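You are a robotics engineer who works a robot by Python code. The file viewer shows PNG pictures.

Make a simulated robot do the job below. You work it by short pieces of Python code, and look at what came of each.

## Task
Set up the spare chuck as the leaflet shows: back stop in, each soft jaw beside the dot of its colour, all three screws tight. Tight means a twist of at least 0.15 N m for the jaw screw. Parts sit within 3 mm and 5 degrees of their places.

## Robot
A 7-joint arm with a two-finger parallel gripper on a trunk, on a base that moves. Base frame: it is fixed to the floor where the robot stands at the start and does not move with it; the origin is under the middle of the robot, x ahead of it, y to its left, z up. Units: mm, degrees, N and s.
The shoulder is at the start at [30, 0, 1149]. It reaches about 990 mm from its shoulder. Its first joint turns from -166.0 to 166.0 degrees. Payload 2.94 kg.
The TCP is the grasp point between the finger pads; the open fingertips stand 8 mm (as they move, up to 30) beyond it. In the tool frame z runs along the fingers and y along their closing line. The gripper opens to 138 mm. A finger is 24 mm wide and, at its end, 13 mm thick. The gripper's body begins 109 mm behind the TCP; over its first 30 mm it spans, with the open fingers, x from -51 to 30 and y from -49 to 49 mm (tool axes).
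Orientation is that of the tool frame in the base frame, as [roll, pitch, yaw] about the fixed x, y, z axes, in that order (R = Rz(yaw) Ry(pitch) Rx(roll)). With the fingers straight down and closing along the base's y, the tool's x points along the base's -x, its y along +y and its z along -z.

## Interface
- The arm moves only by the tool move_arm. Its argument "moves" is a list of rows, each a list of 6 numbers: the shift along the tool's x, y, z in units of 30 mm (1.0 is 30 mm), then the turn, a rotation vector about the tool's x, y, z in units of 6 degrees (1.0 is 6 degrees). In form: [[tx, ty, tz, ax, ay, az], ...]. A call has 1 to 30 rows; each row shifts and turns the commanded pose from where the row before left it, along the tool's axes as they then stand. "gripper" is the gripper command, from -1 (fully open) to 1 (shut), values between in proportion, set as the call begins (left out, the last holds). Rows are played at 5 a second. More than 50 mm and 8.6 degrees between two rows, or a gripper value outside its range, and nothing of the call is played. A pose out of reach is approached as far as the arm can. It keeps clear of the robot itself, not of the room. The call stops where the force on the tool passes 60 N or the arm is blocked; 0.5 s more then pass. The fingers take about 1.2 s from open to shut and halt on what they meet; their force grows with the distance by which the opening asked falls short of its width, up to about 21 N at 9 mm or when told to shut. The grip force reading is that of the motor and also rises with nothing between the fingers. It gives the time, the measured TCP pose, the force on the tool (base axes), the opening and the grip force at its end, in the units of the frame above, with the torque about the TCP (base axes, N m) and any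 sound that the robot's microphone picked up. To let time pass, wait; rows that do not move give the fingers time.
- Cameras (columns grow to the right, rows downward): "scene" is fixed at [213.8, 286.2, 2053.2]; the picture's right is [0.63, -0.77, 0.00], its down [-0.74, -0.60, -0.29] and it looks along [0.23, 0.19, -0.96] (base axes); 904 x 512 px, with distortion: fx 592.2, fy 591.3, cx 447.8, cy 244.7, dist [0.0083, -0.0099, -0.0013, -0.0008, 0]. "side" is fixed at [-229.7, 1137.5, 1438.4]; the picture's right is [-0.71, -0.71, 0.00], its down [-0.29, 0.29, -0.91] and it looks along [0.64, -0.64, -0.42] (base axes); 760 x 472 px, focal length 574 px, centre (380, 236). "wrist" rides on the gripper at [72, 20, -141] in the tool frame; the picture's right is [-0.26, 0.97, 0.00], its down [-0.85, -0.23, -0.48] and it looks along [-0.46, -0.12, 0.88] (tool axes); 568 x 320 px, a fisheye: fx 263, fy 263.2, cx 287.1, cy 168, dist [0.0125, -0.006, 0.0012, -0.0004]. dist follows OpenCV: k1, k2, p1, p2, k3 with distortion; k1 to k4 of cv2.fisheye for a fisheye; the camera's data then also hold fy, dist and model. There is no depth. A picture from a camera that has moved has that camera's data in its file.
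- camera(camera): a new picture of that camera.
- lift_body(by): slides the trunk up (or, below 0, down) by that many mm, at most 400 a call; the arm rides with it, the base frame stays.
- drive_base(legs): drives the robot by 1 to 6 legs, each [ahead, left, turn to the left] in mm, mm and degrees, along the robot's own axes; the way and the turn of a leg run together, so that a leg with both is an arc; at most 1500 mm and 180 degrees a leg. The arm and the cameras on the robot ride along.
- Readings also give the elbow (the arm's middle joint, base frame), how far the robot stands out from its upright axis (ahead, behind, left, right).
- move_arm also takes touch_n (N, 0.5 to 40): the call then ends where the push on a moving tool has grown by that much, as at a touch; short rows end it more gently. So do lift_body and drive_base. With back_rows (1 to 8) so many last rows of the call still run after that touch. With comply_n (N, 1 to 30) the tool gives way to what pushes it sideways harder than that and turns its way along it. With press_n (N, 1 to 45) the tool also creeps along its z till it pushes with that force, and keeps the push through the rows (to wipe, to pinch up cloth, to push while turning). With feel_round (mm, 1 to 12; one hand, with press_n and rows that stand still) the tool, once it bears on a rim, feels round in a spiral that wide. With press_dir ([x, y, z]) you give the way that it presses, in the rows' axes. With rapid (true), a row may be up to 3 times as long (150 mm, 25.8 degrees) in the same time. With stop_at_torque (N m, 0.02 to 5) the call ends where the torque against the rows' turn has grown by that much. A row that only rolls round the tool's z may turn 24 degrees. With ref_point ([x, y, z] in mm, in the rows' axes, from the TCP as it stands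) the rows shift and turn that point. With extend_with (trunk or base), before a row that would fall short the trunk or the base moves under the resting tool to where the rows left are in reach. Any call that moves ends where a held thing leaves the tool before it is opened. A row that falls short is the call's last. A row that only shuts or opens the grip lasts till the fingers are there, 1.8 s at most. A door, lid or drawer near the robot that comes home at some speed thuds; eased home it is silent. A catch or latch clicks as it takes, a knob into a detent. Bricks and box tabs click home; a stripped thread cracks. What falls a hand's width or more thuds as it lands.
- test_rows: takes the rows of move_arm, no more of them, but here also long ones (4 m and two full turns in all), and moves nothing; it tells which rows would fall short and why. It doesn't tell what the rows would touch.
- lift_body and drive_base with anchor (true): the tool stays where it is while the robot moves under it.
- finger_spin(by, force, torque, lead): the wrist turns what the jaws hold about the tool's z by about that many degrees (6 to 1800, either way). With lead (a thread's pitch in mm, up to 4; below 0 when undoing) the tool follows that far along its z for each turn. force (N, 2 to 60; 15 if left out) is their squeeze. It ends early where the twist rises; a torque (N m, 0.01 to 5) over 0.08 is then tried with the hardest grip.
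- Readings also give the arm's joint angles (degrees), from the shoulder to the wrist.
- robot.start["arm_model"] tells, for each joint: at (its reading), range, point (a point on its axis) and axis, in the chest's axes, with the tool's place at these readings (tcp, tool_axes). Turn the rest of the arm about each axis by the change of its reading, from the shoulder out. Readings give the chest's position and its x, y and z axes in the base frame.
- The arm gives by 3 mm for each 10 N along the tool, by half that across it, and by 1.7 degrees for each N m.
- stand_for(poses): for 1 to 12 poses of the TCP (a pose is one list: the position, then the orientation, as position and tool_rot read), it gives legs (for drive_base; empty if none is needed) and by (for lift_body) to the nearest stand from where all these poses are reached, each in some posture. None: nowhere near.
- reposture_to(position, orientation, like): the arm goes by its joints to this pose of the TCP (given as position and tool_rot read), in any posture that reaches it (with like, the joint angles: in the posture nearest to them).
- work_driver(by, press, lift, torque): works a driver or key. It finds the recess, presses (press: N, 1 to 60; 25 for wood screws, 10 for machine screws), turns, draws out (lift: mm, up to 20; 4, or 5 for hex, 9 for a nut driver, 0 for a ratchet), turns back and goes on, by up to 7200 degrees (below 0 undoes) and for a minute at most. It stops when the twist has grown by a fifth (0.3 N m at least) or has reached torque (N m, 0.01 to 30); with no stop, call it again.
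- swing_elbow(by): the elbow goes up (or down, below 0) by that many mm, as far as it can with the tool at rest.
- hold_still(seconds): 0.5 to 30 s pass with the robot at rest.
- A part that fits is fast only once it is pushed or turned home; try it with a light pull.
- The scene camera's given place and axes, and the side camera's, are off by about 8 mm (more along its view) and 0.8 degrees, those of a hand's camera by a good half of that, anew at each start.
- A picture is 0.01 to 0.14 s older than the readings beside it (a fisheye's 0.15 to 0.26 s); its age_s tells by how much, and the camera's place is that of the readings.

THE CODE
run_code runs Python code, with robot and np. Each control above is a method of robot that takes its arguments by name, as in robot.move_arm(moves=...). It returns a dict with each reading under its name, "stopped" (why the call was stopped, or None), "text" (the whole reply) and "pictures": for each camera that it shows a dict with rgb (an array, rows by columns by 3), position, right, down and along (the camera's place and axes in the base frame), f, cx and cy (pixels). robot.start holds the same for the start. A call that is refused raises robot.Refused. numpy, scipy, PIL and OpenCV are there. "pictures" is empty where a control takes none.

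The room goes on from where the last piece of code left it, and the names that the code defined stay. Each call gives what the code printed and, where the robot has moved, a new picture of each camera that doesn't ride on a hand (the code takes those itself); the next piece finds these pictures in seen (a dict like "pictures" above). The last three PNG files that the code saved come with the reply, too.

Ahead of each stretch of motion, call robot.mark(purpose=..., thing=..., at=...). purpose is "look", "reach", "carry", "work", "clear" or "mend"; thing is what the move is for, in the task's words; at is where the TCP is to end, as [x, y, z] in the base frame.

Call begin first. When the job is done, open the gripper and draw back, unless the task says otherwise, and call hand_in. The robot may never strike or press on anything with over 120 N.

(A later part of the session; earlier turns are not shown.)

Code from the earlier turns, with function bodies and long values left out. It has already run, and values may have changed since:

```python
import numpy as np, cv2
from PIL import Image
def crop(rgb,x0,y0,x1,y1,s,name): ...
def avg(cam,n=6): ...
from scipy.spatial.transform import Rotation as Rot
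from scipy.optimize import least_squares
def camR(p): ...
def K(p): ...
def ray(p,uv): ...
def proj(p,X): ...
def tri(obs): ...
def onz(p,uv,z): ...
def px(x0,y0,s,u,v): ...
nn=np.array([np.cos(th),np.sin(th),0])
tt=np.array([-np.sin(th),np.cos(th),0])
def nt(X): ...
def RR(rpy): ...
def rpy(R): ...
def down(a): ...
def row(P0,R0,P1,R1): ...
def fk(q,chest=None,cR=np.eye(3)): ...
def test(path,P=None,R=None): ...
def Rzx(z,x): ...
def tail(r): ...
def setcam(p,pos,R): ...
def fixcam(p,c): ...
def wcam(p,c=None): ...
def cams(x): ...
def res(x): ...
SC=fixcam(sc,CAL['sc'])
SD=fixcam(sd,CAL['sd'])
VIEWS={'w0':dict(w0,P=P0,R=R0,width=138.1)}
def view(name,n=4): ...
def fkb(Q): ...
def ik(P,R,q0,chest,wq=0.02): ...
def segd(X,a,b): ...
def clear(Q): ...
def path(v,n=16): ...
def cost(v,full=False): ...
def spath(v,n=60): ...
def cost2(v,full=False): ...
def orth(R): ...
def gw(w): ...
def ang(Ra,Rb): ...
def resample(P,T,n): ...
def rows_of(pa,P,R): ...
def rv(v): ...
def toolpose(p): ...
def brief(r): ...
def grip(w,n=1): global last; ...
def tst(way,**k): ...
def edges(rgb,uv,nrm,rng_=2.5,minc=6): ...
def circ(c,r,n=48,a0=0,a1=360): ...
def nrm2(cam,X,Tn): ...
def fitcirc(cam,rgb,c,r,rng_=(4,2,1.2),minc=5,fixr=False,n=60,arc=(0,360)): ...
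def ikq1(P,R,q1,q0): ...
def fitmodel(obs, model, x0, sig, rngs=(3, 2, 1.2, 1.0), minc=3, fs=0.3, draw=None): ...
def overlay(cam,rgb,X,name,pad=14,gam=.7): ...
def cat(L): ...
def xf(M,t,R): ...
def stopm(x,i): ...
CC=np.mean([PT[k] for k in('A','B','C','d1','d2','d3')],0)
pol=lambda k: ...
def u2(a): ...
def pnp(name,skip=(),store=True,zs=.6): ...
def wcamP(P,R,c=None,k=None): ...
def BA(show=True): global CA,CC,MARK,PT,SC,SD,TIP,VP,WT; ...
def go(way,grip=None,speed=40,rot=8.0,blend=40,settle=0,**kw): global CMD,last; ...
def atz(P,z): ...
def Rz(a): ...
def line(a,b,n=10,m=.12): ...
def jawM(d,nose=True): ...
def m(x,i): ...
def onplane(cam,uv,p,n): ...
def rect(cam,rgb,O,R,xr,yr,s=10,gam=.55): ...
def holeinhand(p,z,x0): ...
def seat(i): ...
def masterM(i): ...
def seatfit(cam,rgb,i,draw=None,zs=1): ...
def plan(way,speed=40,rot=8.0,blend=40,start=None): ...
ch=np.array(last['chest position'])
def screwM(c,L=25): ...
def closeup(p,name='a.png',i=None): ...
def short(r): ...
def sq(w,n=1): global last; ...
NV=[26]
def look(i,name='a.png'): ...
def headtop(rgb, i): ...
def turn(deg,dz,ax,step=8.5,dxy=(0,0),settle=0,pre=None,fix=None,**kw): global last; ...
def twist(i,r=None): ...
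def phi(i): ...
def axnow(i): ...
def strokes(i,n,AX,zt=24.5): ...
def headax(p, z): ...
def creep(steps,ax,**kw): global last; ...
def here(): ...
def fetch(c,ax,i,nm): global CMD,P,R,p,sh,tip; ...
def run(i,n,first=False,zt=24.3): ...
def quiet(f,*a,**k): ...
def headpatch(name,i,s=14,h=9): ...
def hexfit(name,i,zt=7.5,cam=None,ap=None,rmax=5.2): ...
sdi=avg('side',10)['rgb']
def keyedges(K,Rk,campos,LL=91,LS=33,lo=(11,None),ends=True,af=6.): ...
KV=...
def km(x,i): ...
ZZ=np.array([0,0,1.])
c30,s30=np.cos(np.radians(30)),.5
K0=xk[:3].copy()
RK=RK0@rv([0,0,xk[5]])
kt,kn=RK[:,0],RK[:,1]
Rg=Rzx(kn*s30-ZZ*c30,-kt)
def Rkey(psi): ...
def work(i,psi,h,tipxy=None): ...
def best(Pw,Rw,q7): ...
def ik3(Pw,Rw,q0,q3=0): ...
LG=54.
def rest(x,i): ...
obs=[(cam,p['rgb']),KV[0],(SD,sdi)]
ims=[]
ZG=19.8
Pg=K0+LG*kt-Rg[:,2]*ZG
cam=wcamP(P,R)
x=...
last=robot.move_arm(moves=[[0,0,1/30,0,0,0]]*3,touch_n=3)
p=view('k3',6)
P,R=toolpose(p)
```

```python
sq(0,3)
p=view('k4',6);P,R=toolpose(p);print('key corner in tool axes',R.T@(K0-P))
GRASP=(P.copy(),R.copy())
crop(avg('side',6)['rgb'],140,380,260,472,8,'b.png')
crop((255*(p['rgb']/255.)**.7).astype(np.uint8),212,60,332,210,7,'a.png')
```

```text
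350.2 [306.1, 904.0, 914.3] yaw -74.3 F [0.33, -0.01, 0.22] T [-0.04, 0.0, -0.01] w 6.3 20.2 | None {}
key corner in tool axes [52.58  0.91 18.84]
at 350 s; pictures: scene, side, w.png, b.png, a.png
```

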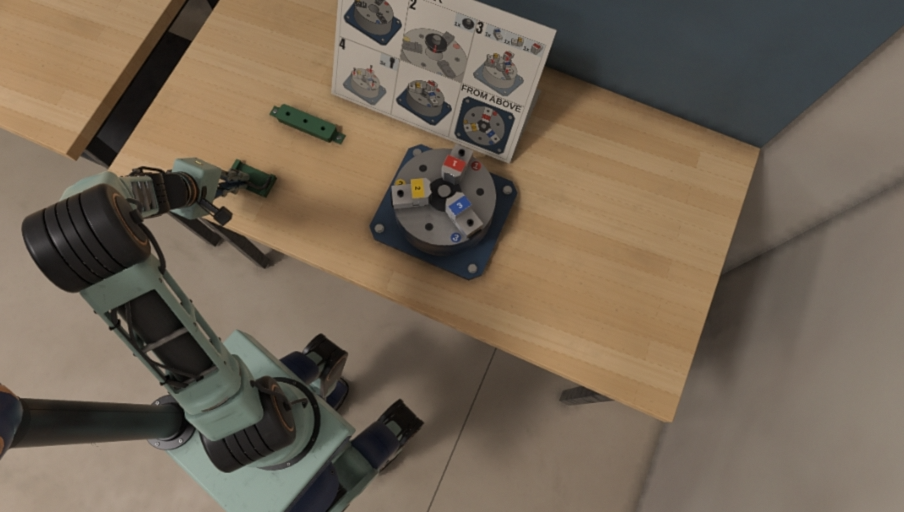

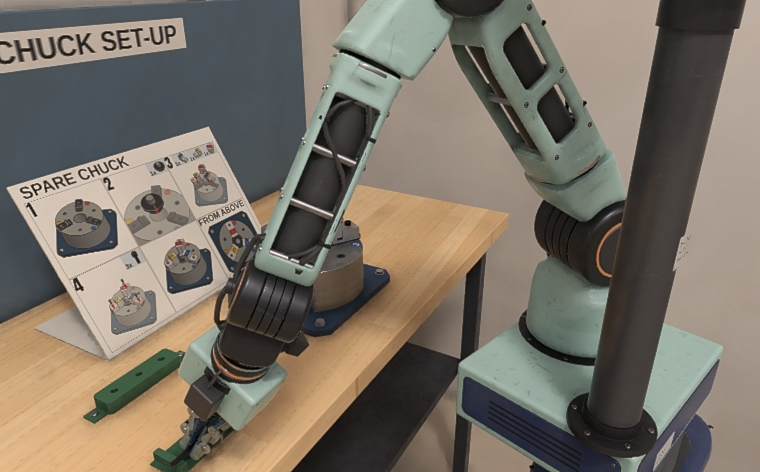

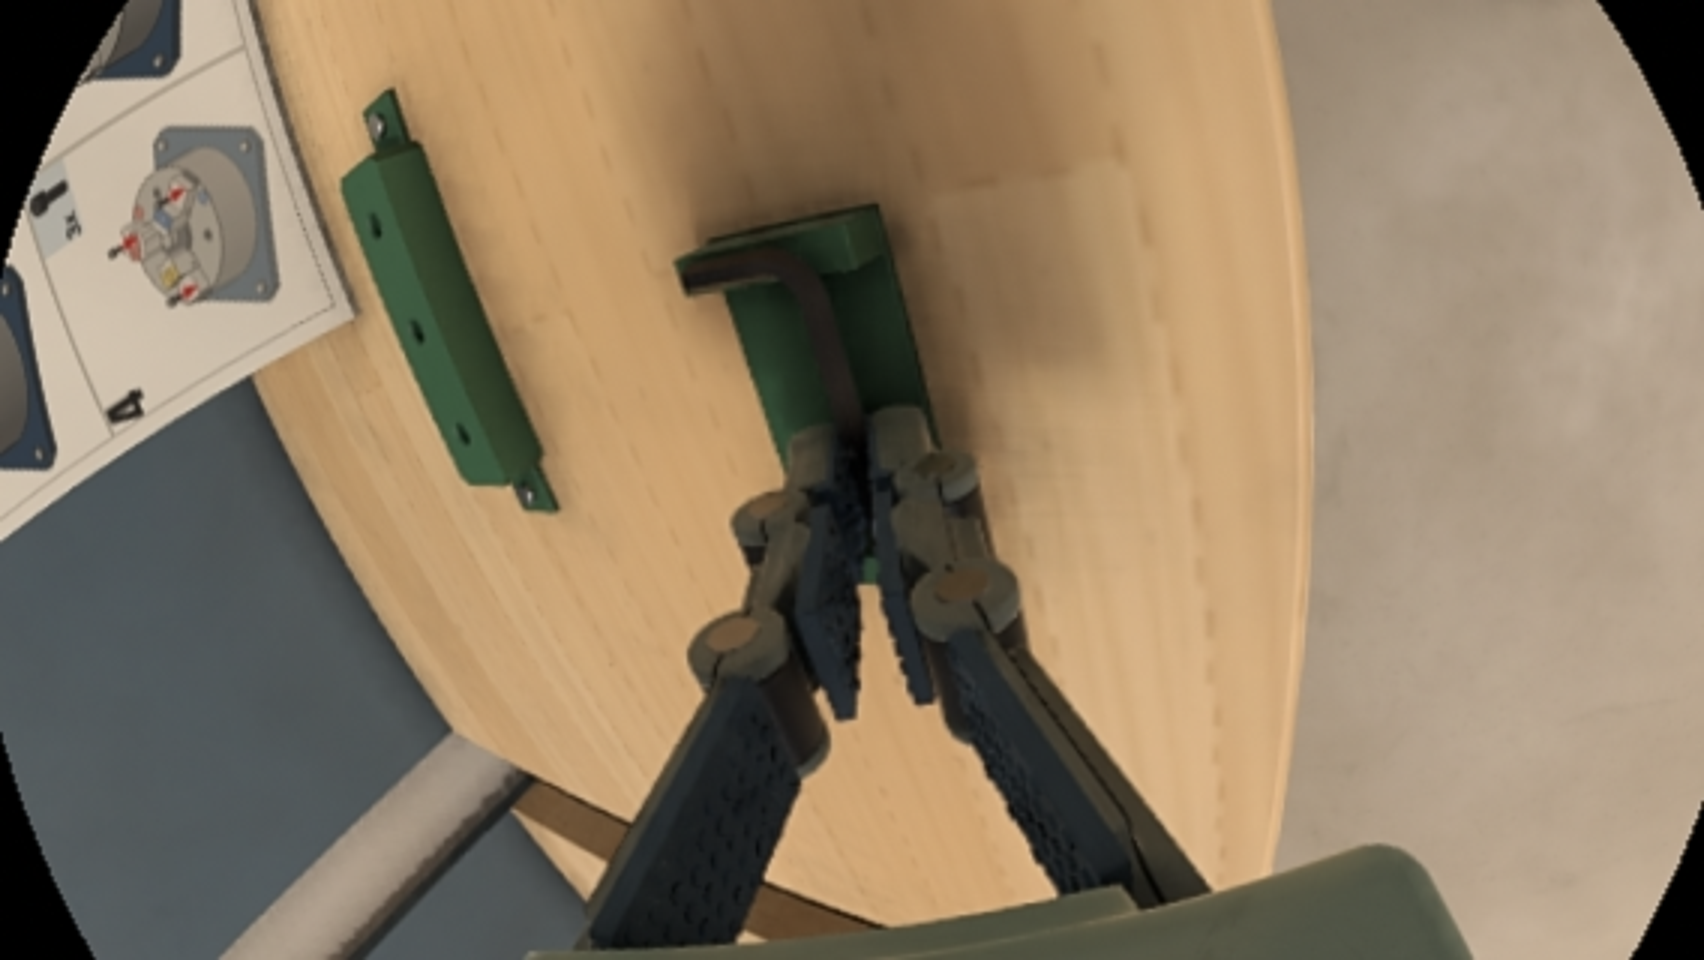

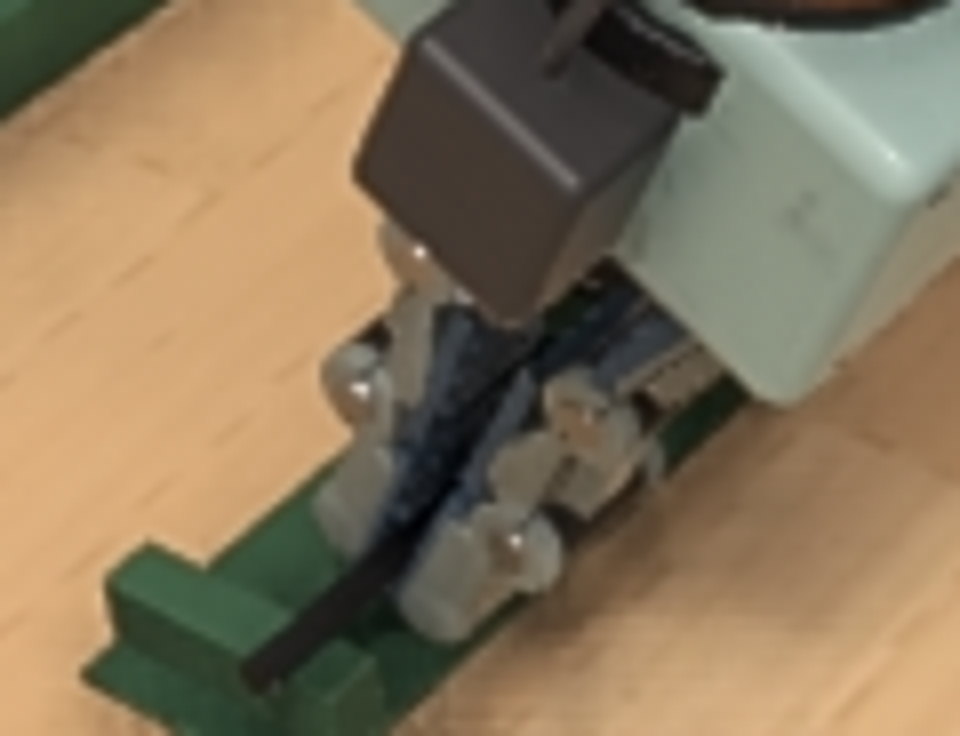

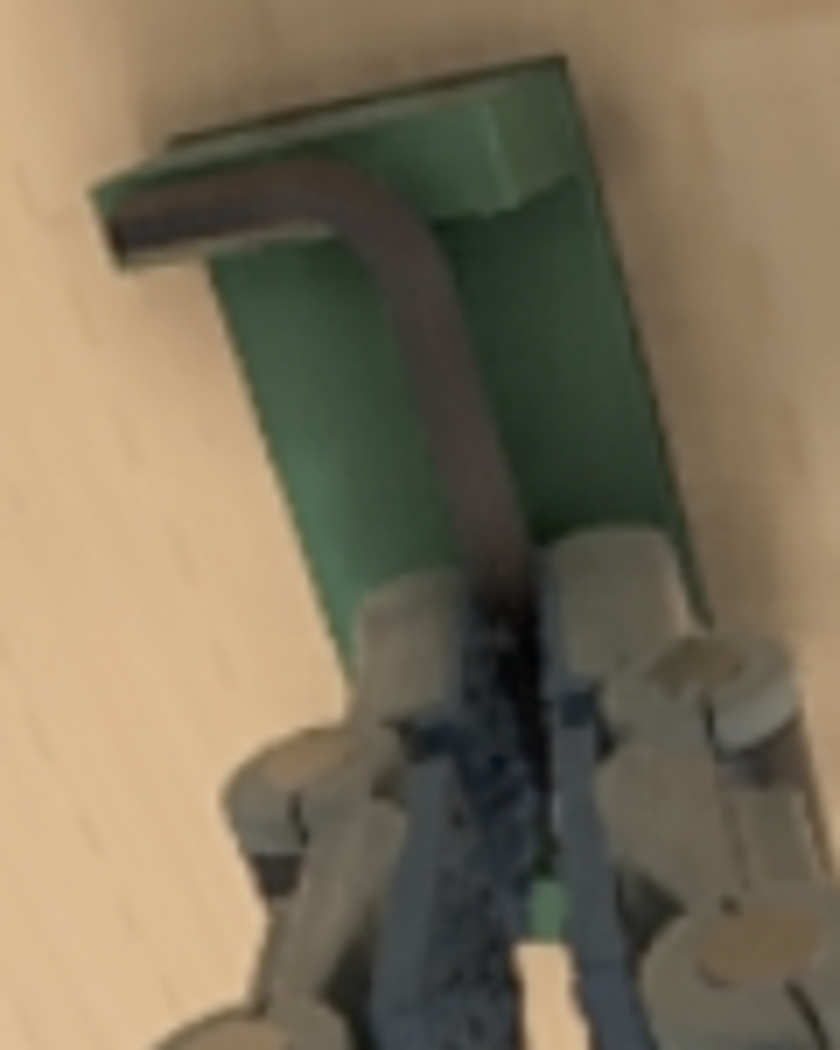

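```python
KT=np.array([53.,0,19.8]);RKT=np.c_[[-1,0,0],[0,-c30,.5],[0,.5,c30]]
Pw,Rw=work(1,65,14);print(Pw,rpy(Rw))
qw,e=ik3(Pw,Rw,[19,40,0,94,74,62,-38],0)
CMD=[P,R]
def track(pa,q,w=.03):
    for Pn,Rn in pa:
        def f(x):
            p_,T,_=fkb(x);return np.r_[p_[0]+ch-Pn,300*Rot.from_matrix(Rn.T@T[0]).as_rotvec(),w*(x-q),w*.5*x[2]]
        o=least_squares(f,q);q=o.x
        pts=Pn+np.array([KT,KT+RKT[:,1]*33,KT+RKT[:,0]*91,[0,-15,28],[0,15,28]])@Rn.T
        print(q.round(),round(clear(q)[0][0]),'tcp',nt(Pn).round(),'z',Rn[:,2],'low',pts[:,2].min().round(),'r',np.linalg.norm((pts-CC)[:,:2],axis=1).min().round(),'cam',nt(Pn+Rn@[100,25,-150]).round())
def slerp(A,B,u): return A@Rot.from_rotvec(u*Rot.from_matrix(A.T@B).as_rotvec()).as_matrix()
way=[(P+[0,0,40],R),(np.array([450,700,1110.]),slerp(R,Rw,.5)),(Pw+[0,0,30],Rw),(Pw,Rw)]
track(plan(way,speed=35,rot=8,blend=60),np.array(last['joint angles']))
print(tst(way,speed=35,blend=60))
```

```text
[ 655.17  527.93 1063.91] [120.   0. 155.]
[-63.  27.   7. 123. -70.  28.  26.] 73 tcp [537. 789. 932.] z [ 0.48  0.13 -0.87] low 901.0 r 364.0 cam [ 441.  689. 1050.]
[-59.  22.   8. 124. -62.  28.  18.] 60 tcp [541. 777. 963.] z [ 0.46  0.15 -0.87] low 931.0 r 351.0 cam [ 443.  676. 1078.]
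[-53.  18.   8. 126. -53.  24.  12.] 54 tcp [551. 751. 980.] z [ 0.42  0.17 -0.89] low 949.0 r 324.0 cam [ 447.  649. 1090.]
[-45.  14.  11. 127. -41.  21.   2.] 48 tcp [560. 725. 997.] z [ 0.38  0.21 -0.9 ] low 963.0 r 299.0 cam [ 452.  623. 1102.]
[-35.  10.  14. 128. -23.  19. -13.] 41 tcp [ 569.  700. 1014.] z [ 0.34  0.25 -0.91] low 974.0 r 274.0 cam [ 456.  598. 1114.]
[-26.   7.  17. 128.  -4.  20. -31.] 34 tcp [ 578.  674. 1031.] z [ 0.3   0.29 -0.91] low 985.0 r 251.0 cam [ 460.  574. 1126.]
[-20.   5.  15. 127.  14.  24. -46.] 28 tcp [ 587.  648. 1048.] z [ 0.27  0.33 -0.9 ] low 997.0 r 229.0 cam [ 464.  551. 1139.]
[-16.   4.  12. 126.  26.  29. -55.] 25 tcp [ 596.  623. 1065.] z [ 0.24  0.38 -0.89] low 1010.0 r 208.0 cam [ 468.  529. 1153.]
[-13.   4.   8. 124.  33.  35. -59.] 26 tcp [ 605.  597. 1082.] z [ 0.22  0.43 -0.88] low 1023.0 r 188.0 cam [ 472.  507. 1167.]
[-10.   4.   5. 122.  38.  40. -61.] 32 tcp [ 616.  572. 1096.] z [ 0.21  0.48 -0.86] low 1034.0 r 169.0 cam [ 478.  487. 1179.]
[ -7.   6.   2. 119.  43.  45. -62.] 45 tcp [ 628.  547. 1104.] z [ 0.2   0.52 -0.83] low 1040.0 r 150.0 cam [ 486.  467. 1185.]
[ -3.   9.   0. 116.  47.  49. -61.] 64 tcp [ 643.  522. 1107.] z [ 0.19  0.57 -0.8 ] low 1042.0 r 131.0 cam [ 497.  449. 1188.]
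[ -0.  13.  -1. 113.  51.  53. -60.] 88 tcp [ 659.  498. 1106.] z [ 0.2   0.61 -0.77] low 1041.0 r 112.0 cam [ 511.  431. 1186.]
[  3.  17.  -2. 110.  54.  56. -58.] 114 tcp [ 676.  474. 1104.] z [ 0.21  0.65 -0.73] low 1040.0 r 94.0 cam [ 525.  413. 1185.]
[  6.  21.  -3. 106.  57.  60. -55.] 140 tcp [ 693.  450. 1102.] z [ 0.22  0.69 -0.69] low 1040.0 r 78.0 cam [ 539.  396. 1184.]
[  9.  25.  -3. 103.  60.  62. -51.] 165 tcp [ 709.  425. 1101.] z [ 0.24  0.72 -0.65] low 1041.0 r 64.0 cam [ 555.  378. 1184.]
[ 11.  28.  -3.  99.  62.  65. -47.] 178 tcp [ 726.  401. 1099.] z [ 0.27  0.75 -0.61] low 1042.0 r 56.0 cam [ 571.  360. 1185.]
[ 13.  32.  -3.  95.  65.  67. -41.] 188 tcp [ 743.  377. 1097.] z [ 0.3   0.77 -0.57] low 1045.0 r 58.0 cam [ 588.  343. 1187.]
[ 16.  36.  -3.  91.  67.  69. -36.] 197 tcp [ 759.  353. 1095.] z [ 0.33  0.78 -0.53] low 1048.0 r 68.0 cam [ 606.  324. 1189.]
[ 17.  40.  -3.  88.  70.  69. -32.] 205 tcp [ 772.  334. 1081.] z [ 0.37  0.78 -0.5 ] low 1038.0 r 82.0 cam [ 620.  309. 1178.]
[ 18.  41.  -2.  89.  70.  68. -34.] 208 tcp [ 772.  334. 1064.] z [ 0.37  0.78 -0.5 ] low 1021.0 r 82.0 cam [ 620.  309. 1161.]
every row is in reach
at 350 s; pictures: scene, side
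```

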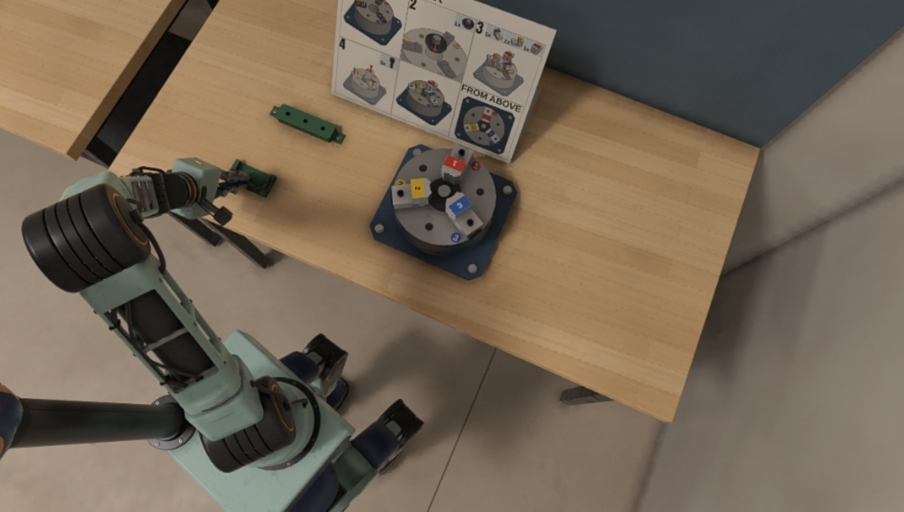

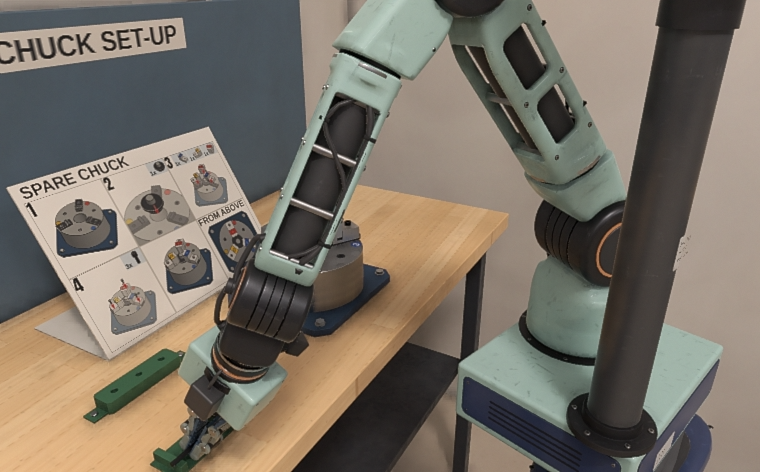

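```python
way=[(P+[0,0,45],R),(675*nn+570*tt+[0,0,1115],slerp(R,Rw,.5)),(Pw+[0,0,34],Rw),(Pw,Rw)]
t_=tst(way,speed=32,blend=60);print(t_)
if 'every row' in t_:
    robot.mark(purpose='carry',thing='hex key',at=[float(v) for v in Pw-[0,0,17]])
    go(way,speed=32,blend=60,settle=3)
    p=view('k5',10);P,R=pnp('k5',store=False);print(Pw)
    sdi=avg('side',10)['rgb'];sci=avg('scene',10)['rgb']
    u=proj(SD,seat(1)+[0,0,30]).astype(int);crop(sdi,u[0]-40,u[1]-35,u[0]+60,u[1]+35,10,'a.png')
    u=proj(SC,seat(1)+[0,0,30]).astype(int);crop(sci,u[0]-30,u[1]-35,u[0]+70,u[1]+35,10,'b.png')
```

```text
every row is in reach
{'stopped': None, 'time_s': 355.3, 'position': [658.0, 529.7, 1062.6], 'tool_rot': [120.3, 0.1, 155.0], 'ft_force': [0.3, 0.2, -0.8], 'ft_torque': [0.0, 0.01, 0.01], 'gripper_width': 6.3, 'finger_force': 20.1, 'joint angles': [32.6, 42.8, 20.7, 88.8, 57.2, 57.7, -28.9]} {'mean force': [0.07, 0.35, -0.73], "joints allow a turn about the tool's z of": [200.0, -220.0]}
rows 25 err [ 2.83  1.77 -1.31] 0.32
pnp ['A', 'B', 'd1'] corr [-0.96 -0.81  0.39  0.01  0.01  0.05] res px 0.07079999999999999 TCP [ 655.98  529.04 1062.97]
[ 655.17  527.93 1063.91]
at 355 s; pictures: scene, side, w.png, a.png, b.png
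```

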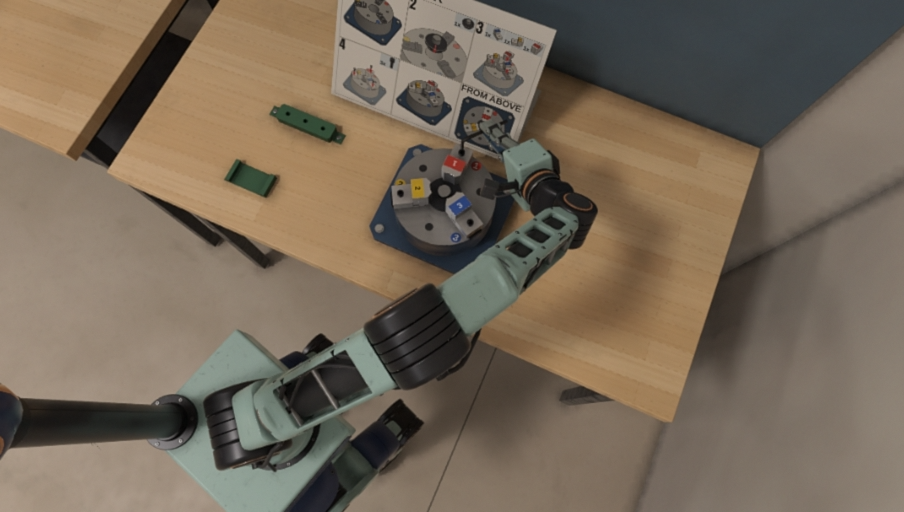

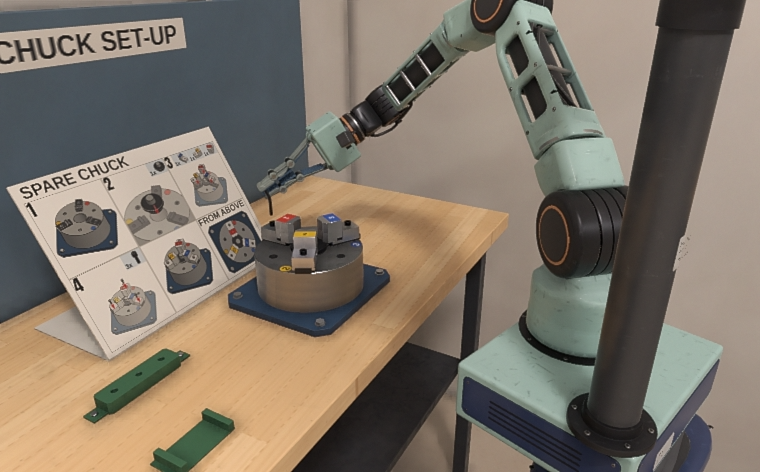

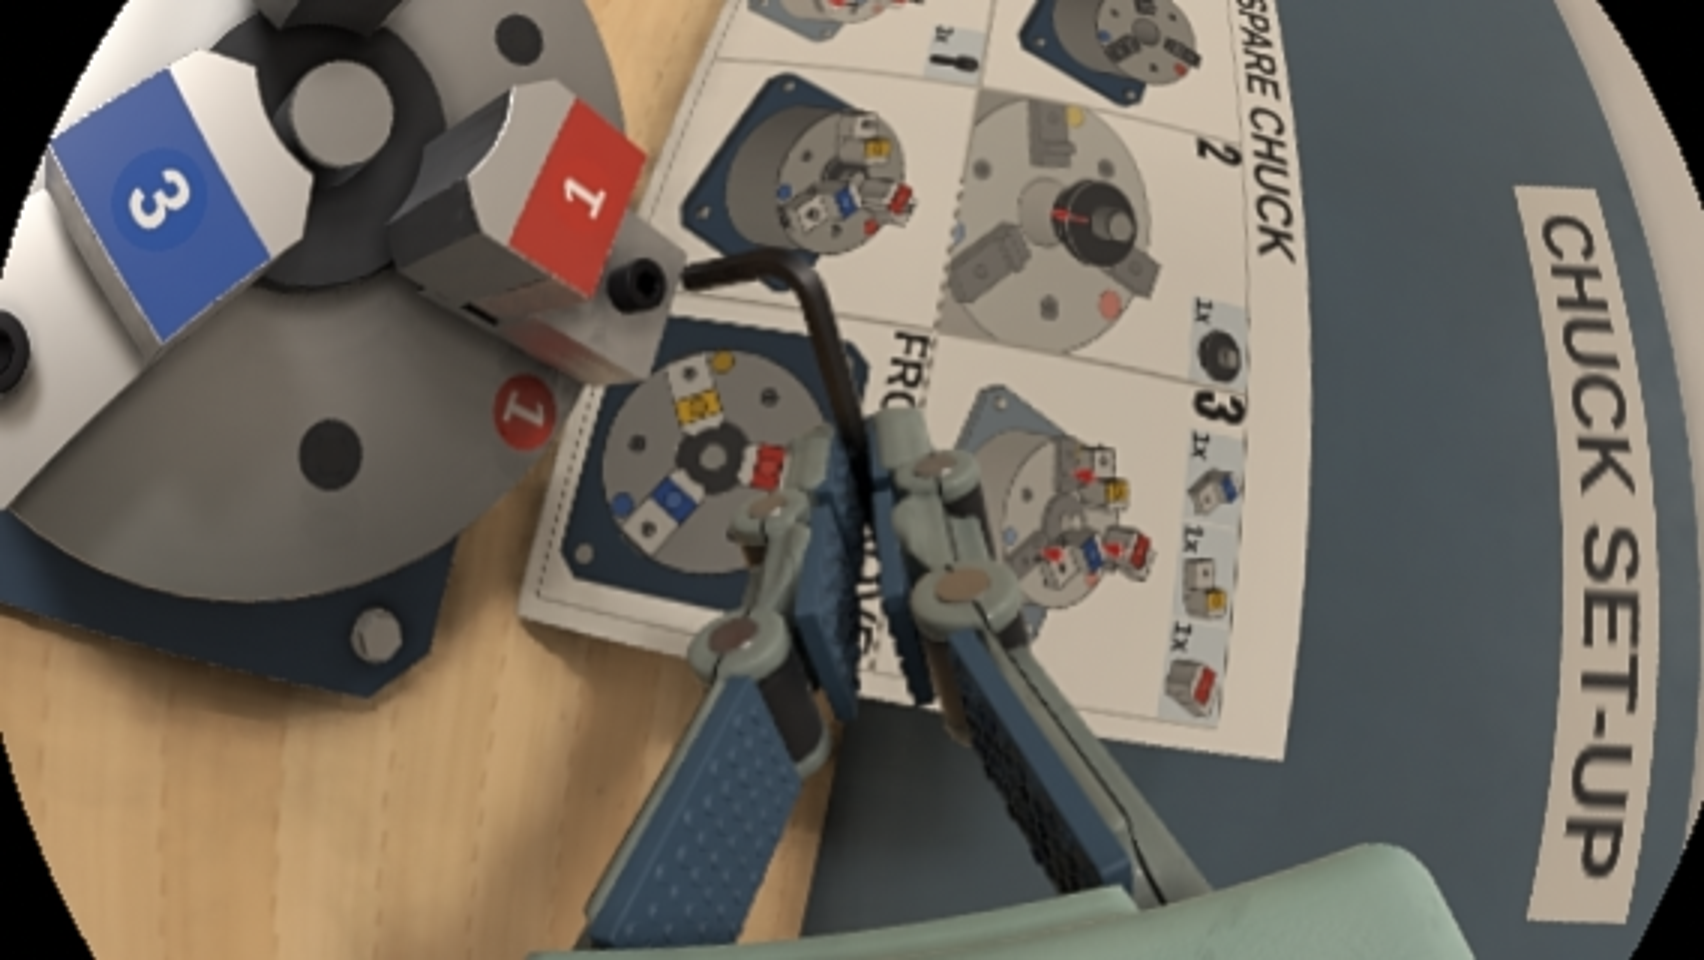

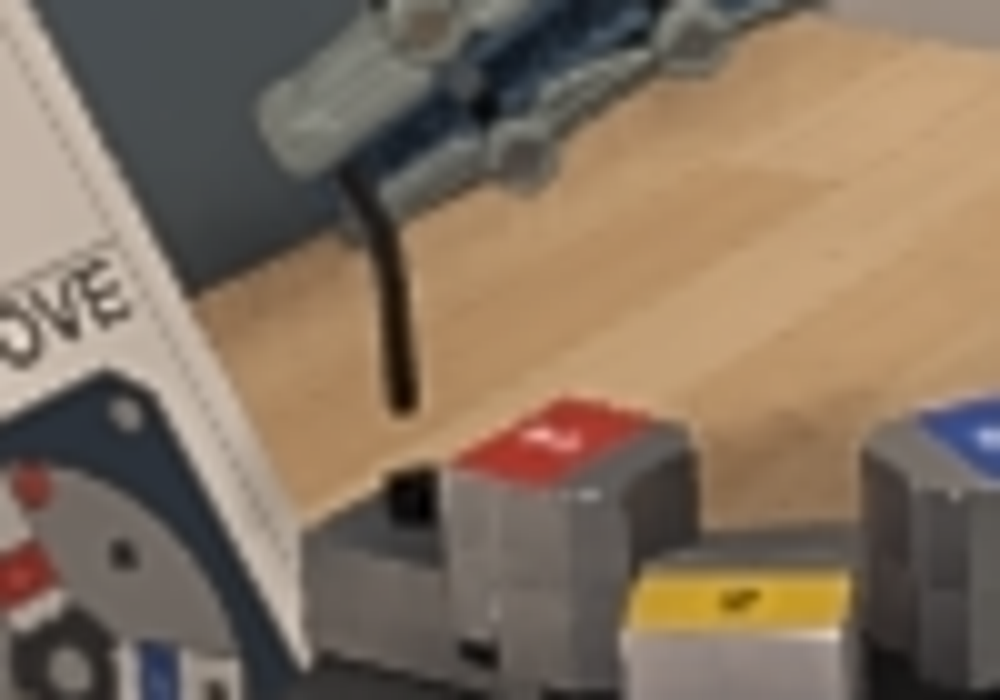

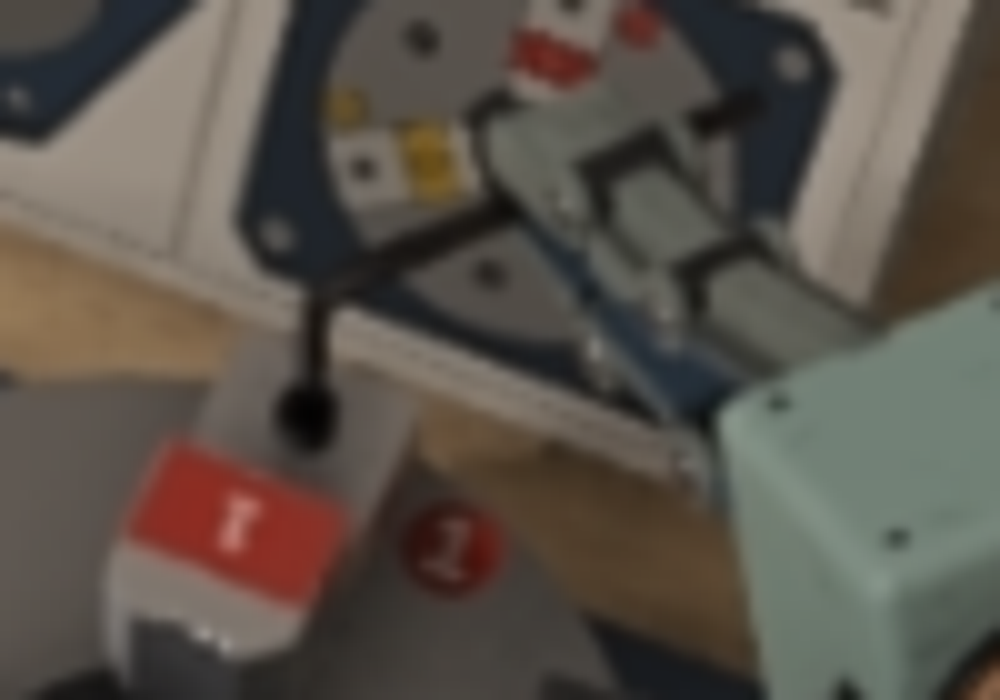

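```python
cam=wcamP(P,R)
def headedges(O,campos,r=6.5,hh=7.5,ch_=.5):
    d=(O-campos)[:2];a=np.degrees(np.arctan2(d[1],d[0]))
    L=[circ(O-[0,0,ch_*.5],r-ch_*.3,16,a-70,a+70)]+[line(O+r*u2(a+s)-[0,0,1.5],O+r*u2(a+s)-[0,0,hh-1.5],5,0) for s in(-90,90)]
    return cat(L)
obs=[(cam,p['rgb']),(SD,sdi),(SC,sci)]
def km(x,i): return keyedges(P+R@x[:3],R@RKT@rv(x[3:6]),obs[i][0]['position'],91,x[6],lo=(11,38),af=x[7])
xk=fitmodel(obs,km,np.r_[KT,0,0,0,32.4,6],[1,.4,1,3,1,1,.4,.5],rngs=(2.5,2,1.5,1.2))
tipW=P+R@(xk[:3]+(RKT@rv(xk[3:6]))[:,1]*xk[6]);print('tip',tipW,'dir',(R@RKT@rv(xk[3:6]))[:,1])
ob2=obs[:2]+[(wcamP(*quiet(pnp,n,store=False)),VIEWS[n]['rgb']) for n in('y_open','w40')]
xh=fitmodel(ob2,lambda x,i:headedges(x[:3],np.array(ob2[i][0]['position']),x[3]),np.r_[seat(1)+[0,0,7.2],6.4],[1,1,1,.3],rngs=(2,1.5,1.2))
print(seat(1))
overlay(cam,p['rgb'],np.vstack([km(xk,0)[0],headedges(xh[:3],np.array(cam['position']),xh[3])[0]]),'a.png')
overlay(SD,sdi,np.vstack([km(xk,1)[0],headedges(xh[:3],np.array(SD['position']),xh[3])[0]]),'b.png')
_=hexfit('k5',1,zt=7.0)
im=np.clip(headpatch('k5',1,s=30)*4,0,255).astype(np.uint8);im2=np.clip(headpatch('k5',3,s=30)*4,0,255).astype(np.uint8);Image.fromarray(np.hstack([im,im2])).save('c.png')
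```

```text
fit [52.33  0.4  19.58 -0.39  0.7  -0.03 32.36  5.52] sg [0.14 0.1  0.21 0.48 0.4  0.32 0.21 0.05] n 201 med 0.21 inl 0.86
tip [ 615.69  566.29 1021.  ] dir [-0.   -0.01 -1.  ]
fit [ 614.24  565.95 1007.6     6.32] sg [0.05 0.05 0.1  0.05] n 98 med 0.12 inl 0.89
[ 614.38  565.87 1000.11]
a.png origin 194 68 scale 10
b.png origin 250 176 scale 14
k5 1 flat normal 40.0 cost 149 173 fit [-0.18  0.3   2.96 23.07  0.84  0.56]
at 355 s; pictures: a.png, b.png, c.png
```

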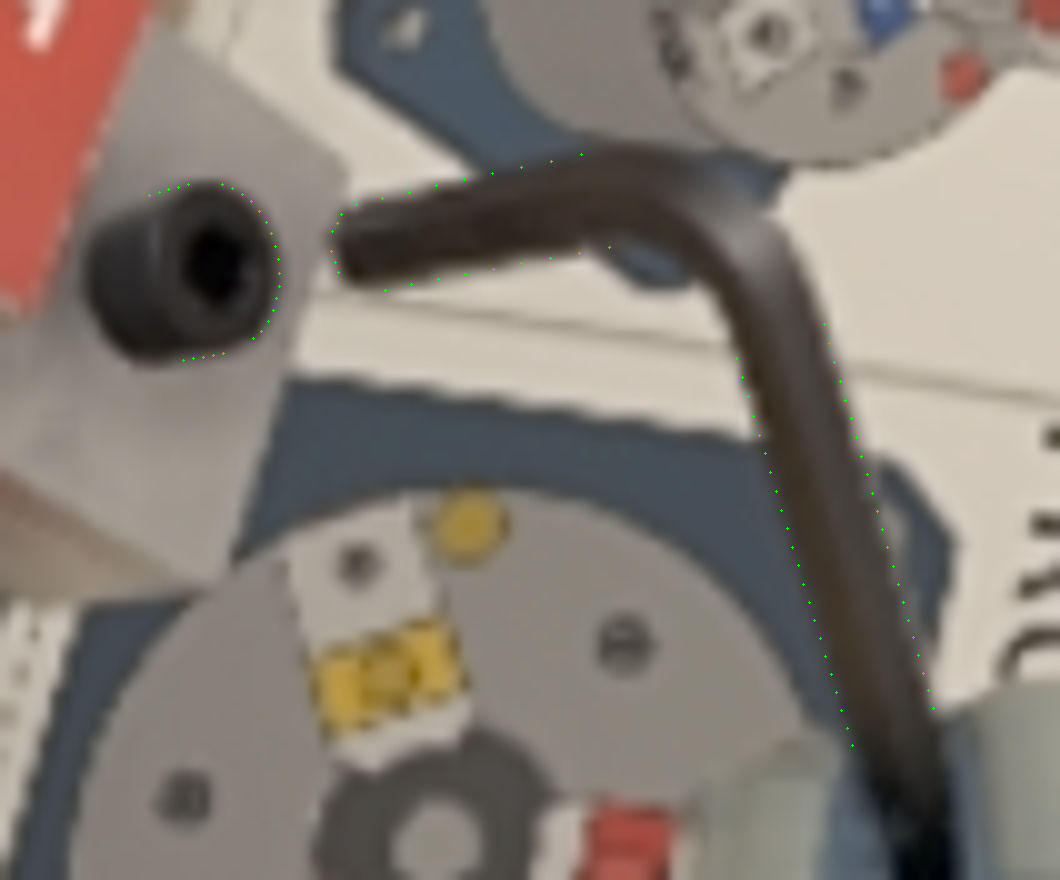

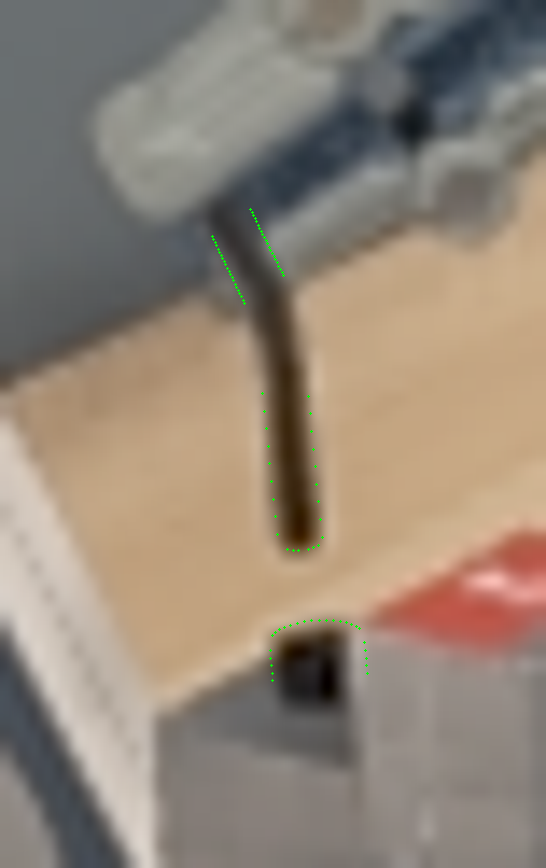

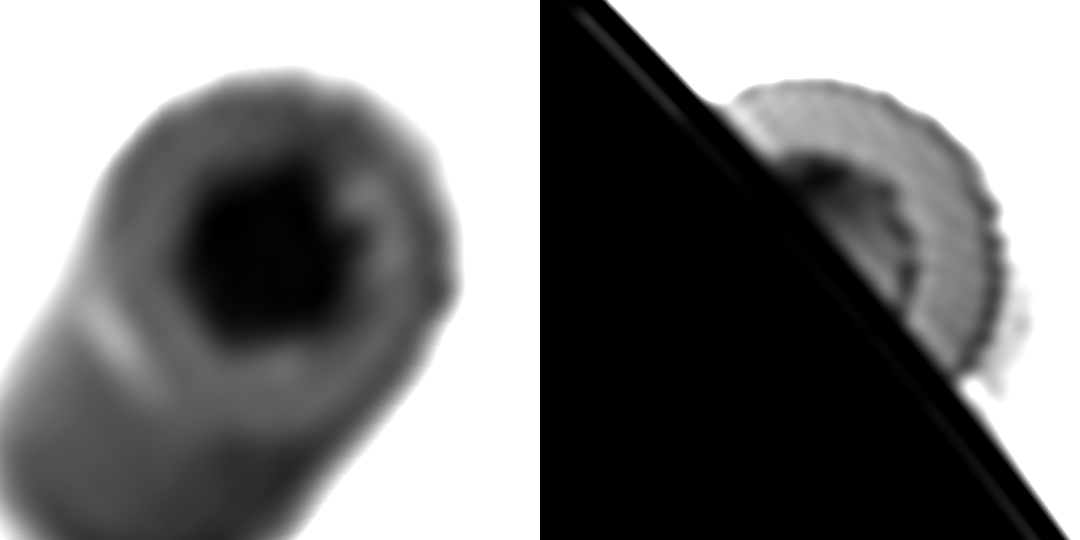

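```python
RKT0=RKT.copy();TIPT=xk[:3]+(RKT0@rv(xk[3:6]))[:,1]*xk[6];RKT=RKT0@rv(xk[3:6]*.5);KT=TIPT-RKT[:,1]*32.4
HD={1:np.array([614.24,565.98,seat(1)[2]]),2:seat(2),3:seat(3)}
def klook(i,draw=True):
    global P,R,p,cam,sdi,CMD
    n='k%d'%NV[0];NV[0]+=1;p=view(n,8);P,R=quiet(pnp,n,store=False);cam=wcamP(P,R);sdi=avg('side',8)['rgb'];O=HD[i]+[0,0,7.5]
    tip=P+R@TIPT;Rk=R@RKT;psi=(np.degrees(np.arctan2(Rk[1,0],Rk[0,0]))+90+180)%360-180
    print(n,'tip - head',tip-O,'psi',round(psi,1),'lean',np.degrees(Rk[:2,1]))
    if draw:
        X=lambda c:np.vstack([keyedges(P+R@KT,Rk,c['position'],91,32.4,lo=(11,38),af=5.52)[0],headedges(O,np.array(c['position']),6.32)[0]])
        quiet(overlay,cam,p['rgb'],X(cam),'a.png',10,.55);quiet(overlay,SD,sdi,X(SD),'b.png',14,.6)
    return tip-O,psi,n
CMD=[P,R]
go([work(1,43,6,HD[1]),work(1,43,2,HD[1])],speed=8,rot=5,blend=3,settle=3)
d,psi,n=klook(1)
```

```text
{'stopped': None, 'time_s': 357.2, 'position': [639.1, 515.5, 1051.3], 'tool_rot': [119.6, -0.2, 133.5], 'ft_force': [0.5, -0.8, 0.0], 'ft_torque': [-0.01, 0.02, 0.02], 'gripper_width': 6.3, 'finger_force': 20.2, 'joint angles': [39.1, 33.4, 26.5, 111.1, 83.1, 37.9, -43.7]} {'mean force': [0.09, -0.11, -0.17], "joints allow a turn about the tool's z of": [210.0, -130.0]}
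rows 9 err [ 1.36 -0.7  -0.04] 0.31
k42 tip - head [-0.59 -0.29  2.53] psi 43.2 lean [-0.07  0.22]
at 357 s; pictures: scene, side, w.png, a.png, b.png
```

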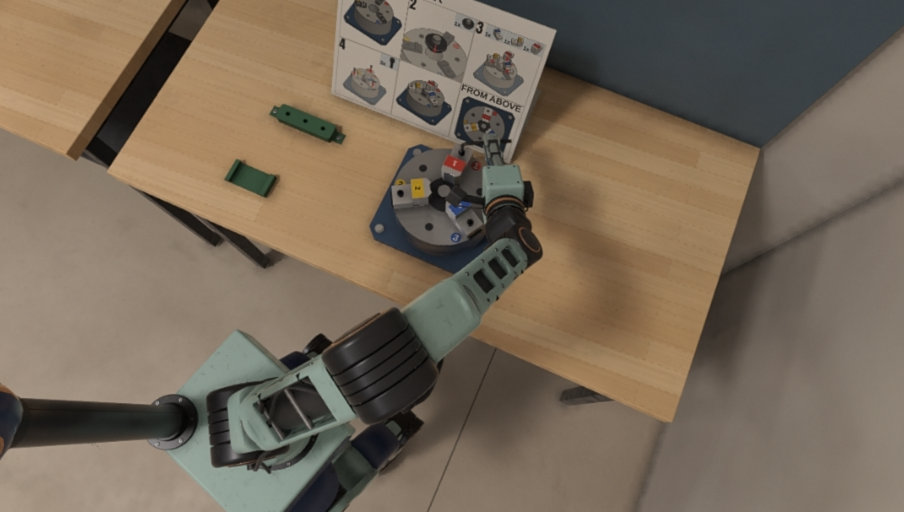

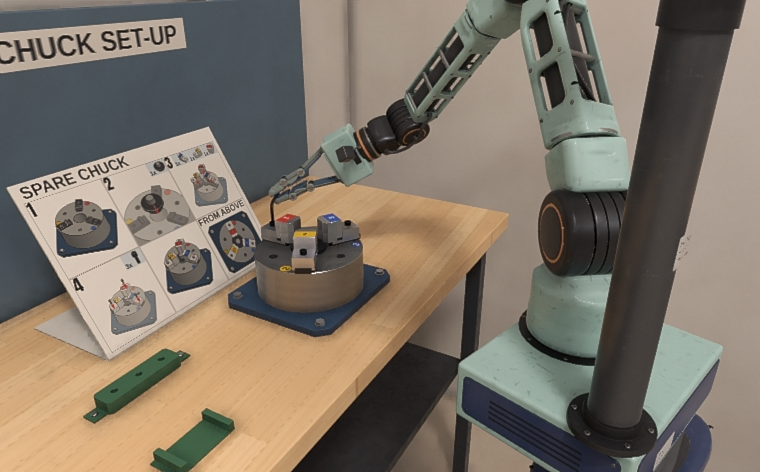

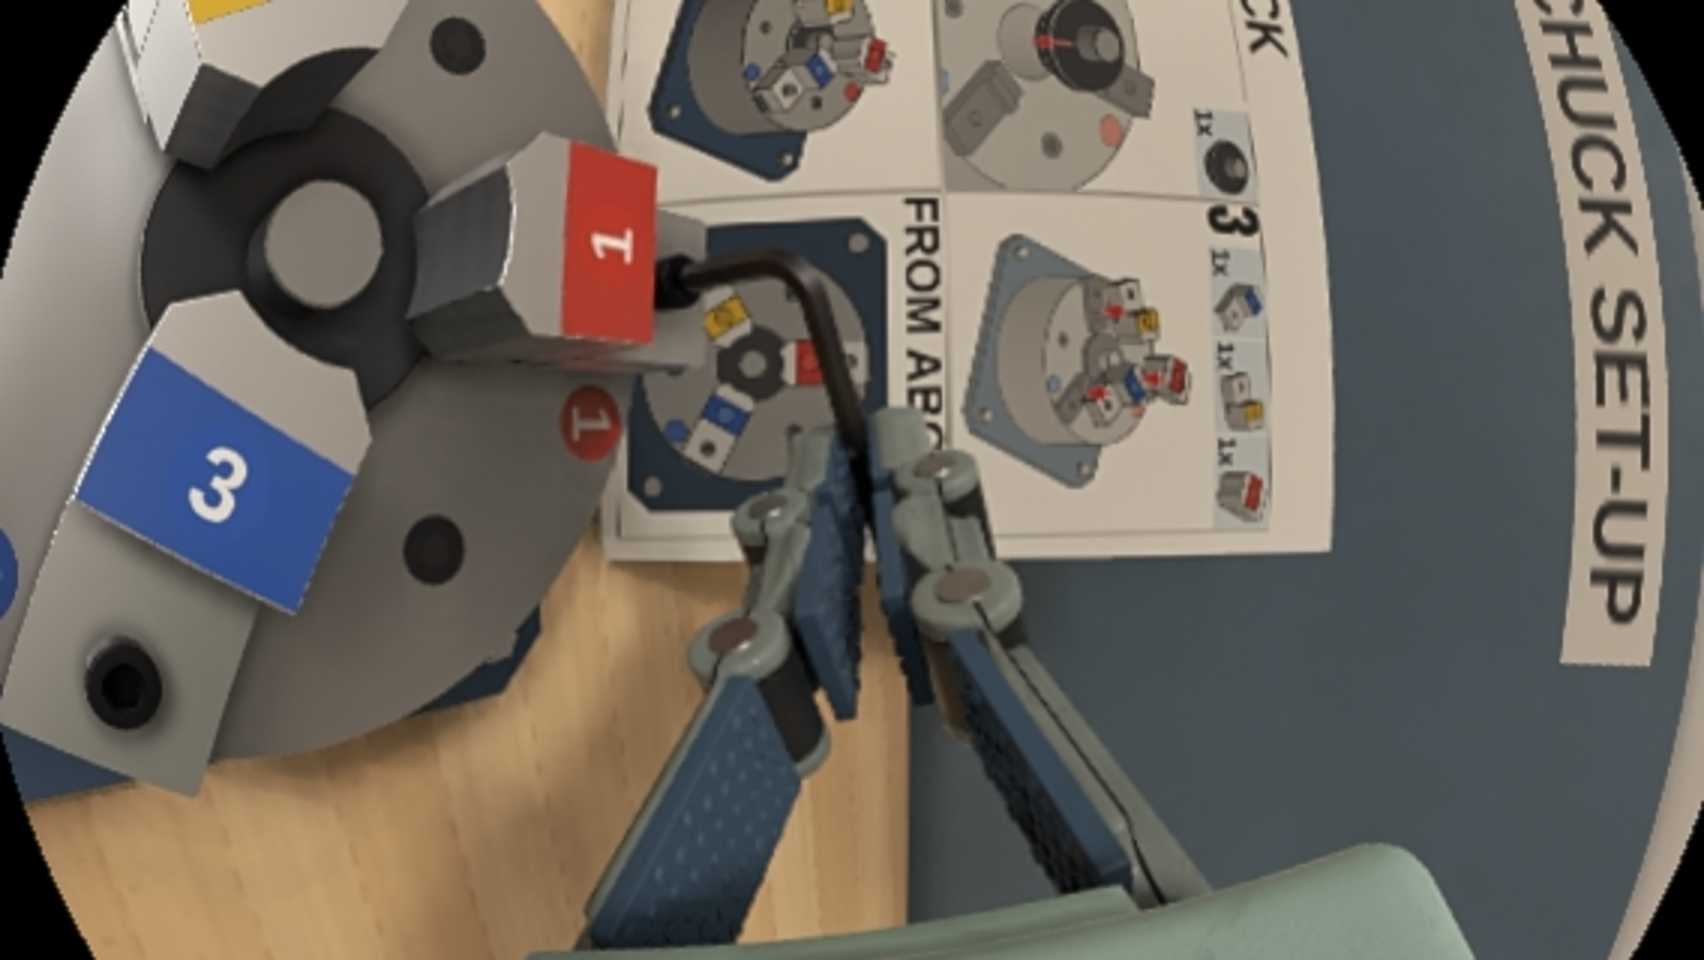

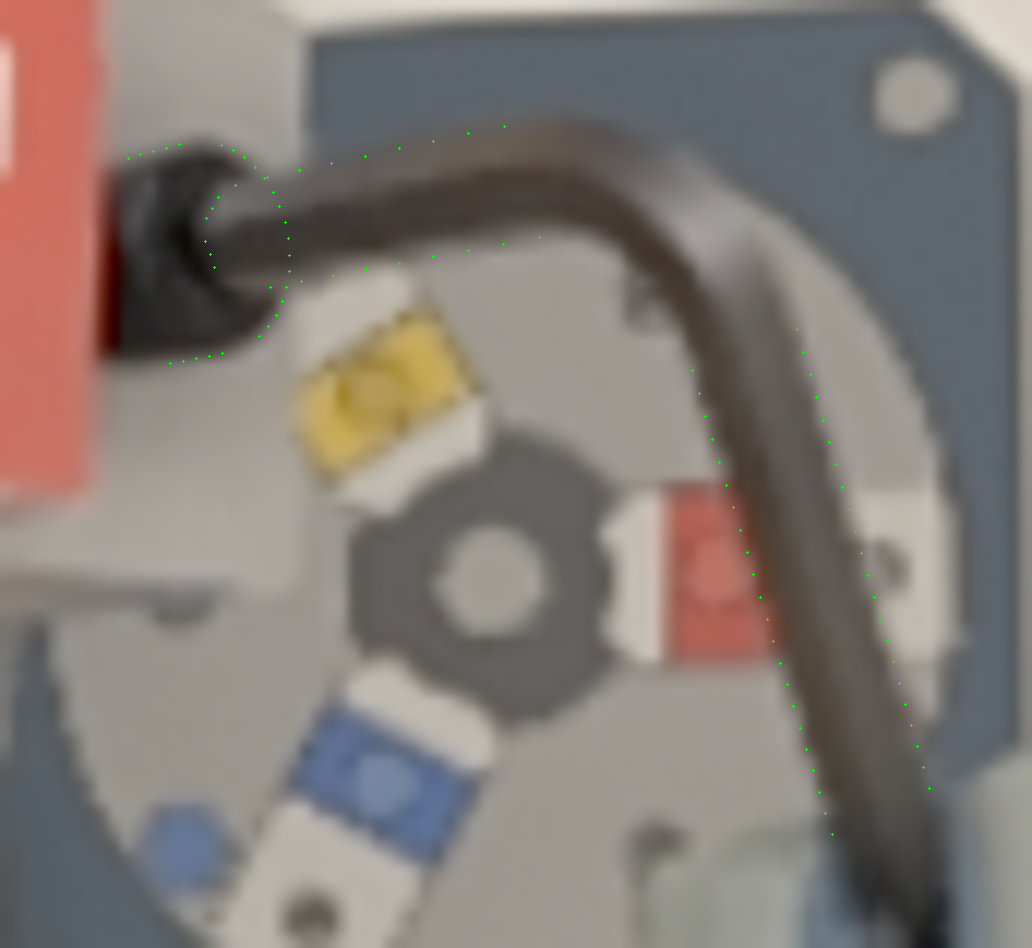

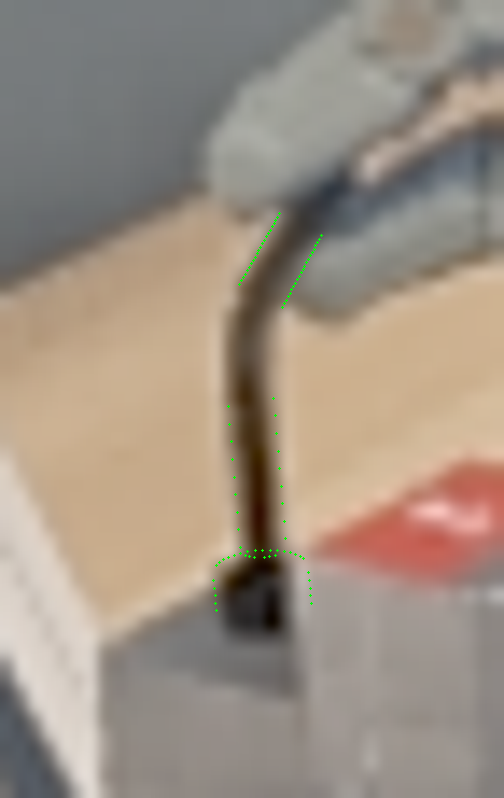

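```python
_=hexfit('k42',3,zt=7.5)
im=np.clip(headpatch('k42',3,s=30)*6,0,255).astype(np.uint8);Image.fromarray(im).save('c.png')
F0=np.array(last['mean force'])
robot.mark(purpose='work',thing='jaw screw',at=[float(v) for v in work(1,30,-4,HD[1])[0]])
def wmove(steps,settle=2,**kw):
    global last
    last=robot.move_arm(moves=[list(R.T@np.array(s,float)/30)+[0,0,0] for s in steps]+[[0]*6]*settle,**kw);short(last)
wmove([[.45,.15,-.8]]+[[0,0,-.7]]*9,touch_n=2.5)
d,psi,n=klook(1);Image.fromarray(im).save('c.png')
```

```text
k42 3 flat normal 44.5 cost 877 930 fit [-0.39  0.22  3.3  22.65  5.53  0.41]
359.8 [638.6, 517.6, 1044.4] yaw 133.5 F [0.09, -0.02, -0.03] T [0.01, 0.01, 0.02] w 6.3 20.5 | None {}
k43 tip - head [-0.13 -0.04 -4.03] psi 43.2 lean [-0.08  0.19]
at 360 s; pictures: scene, side, a.png, b.png, c.png
```

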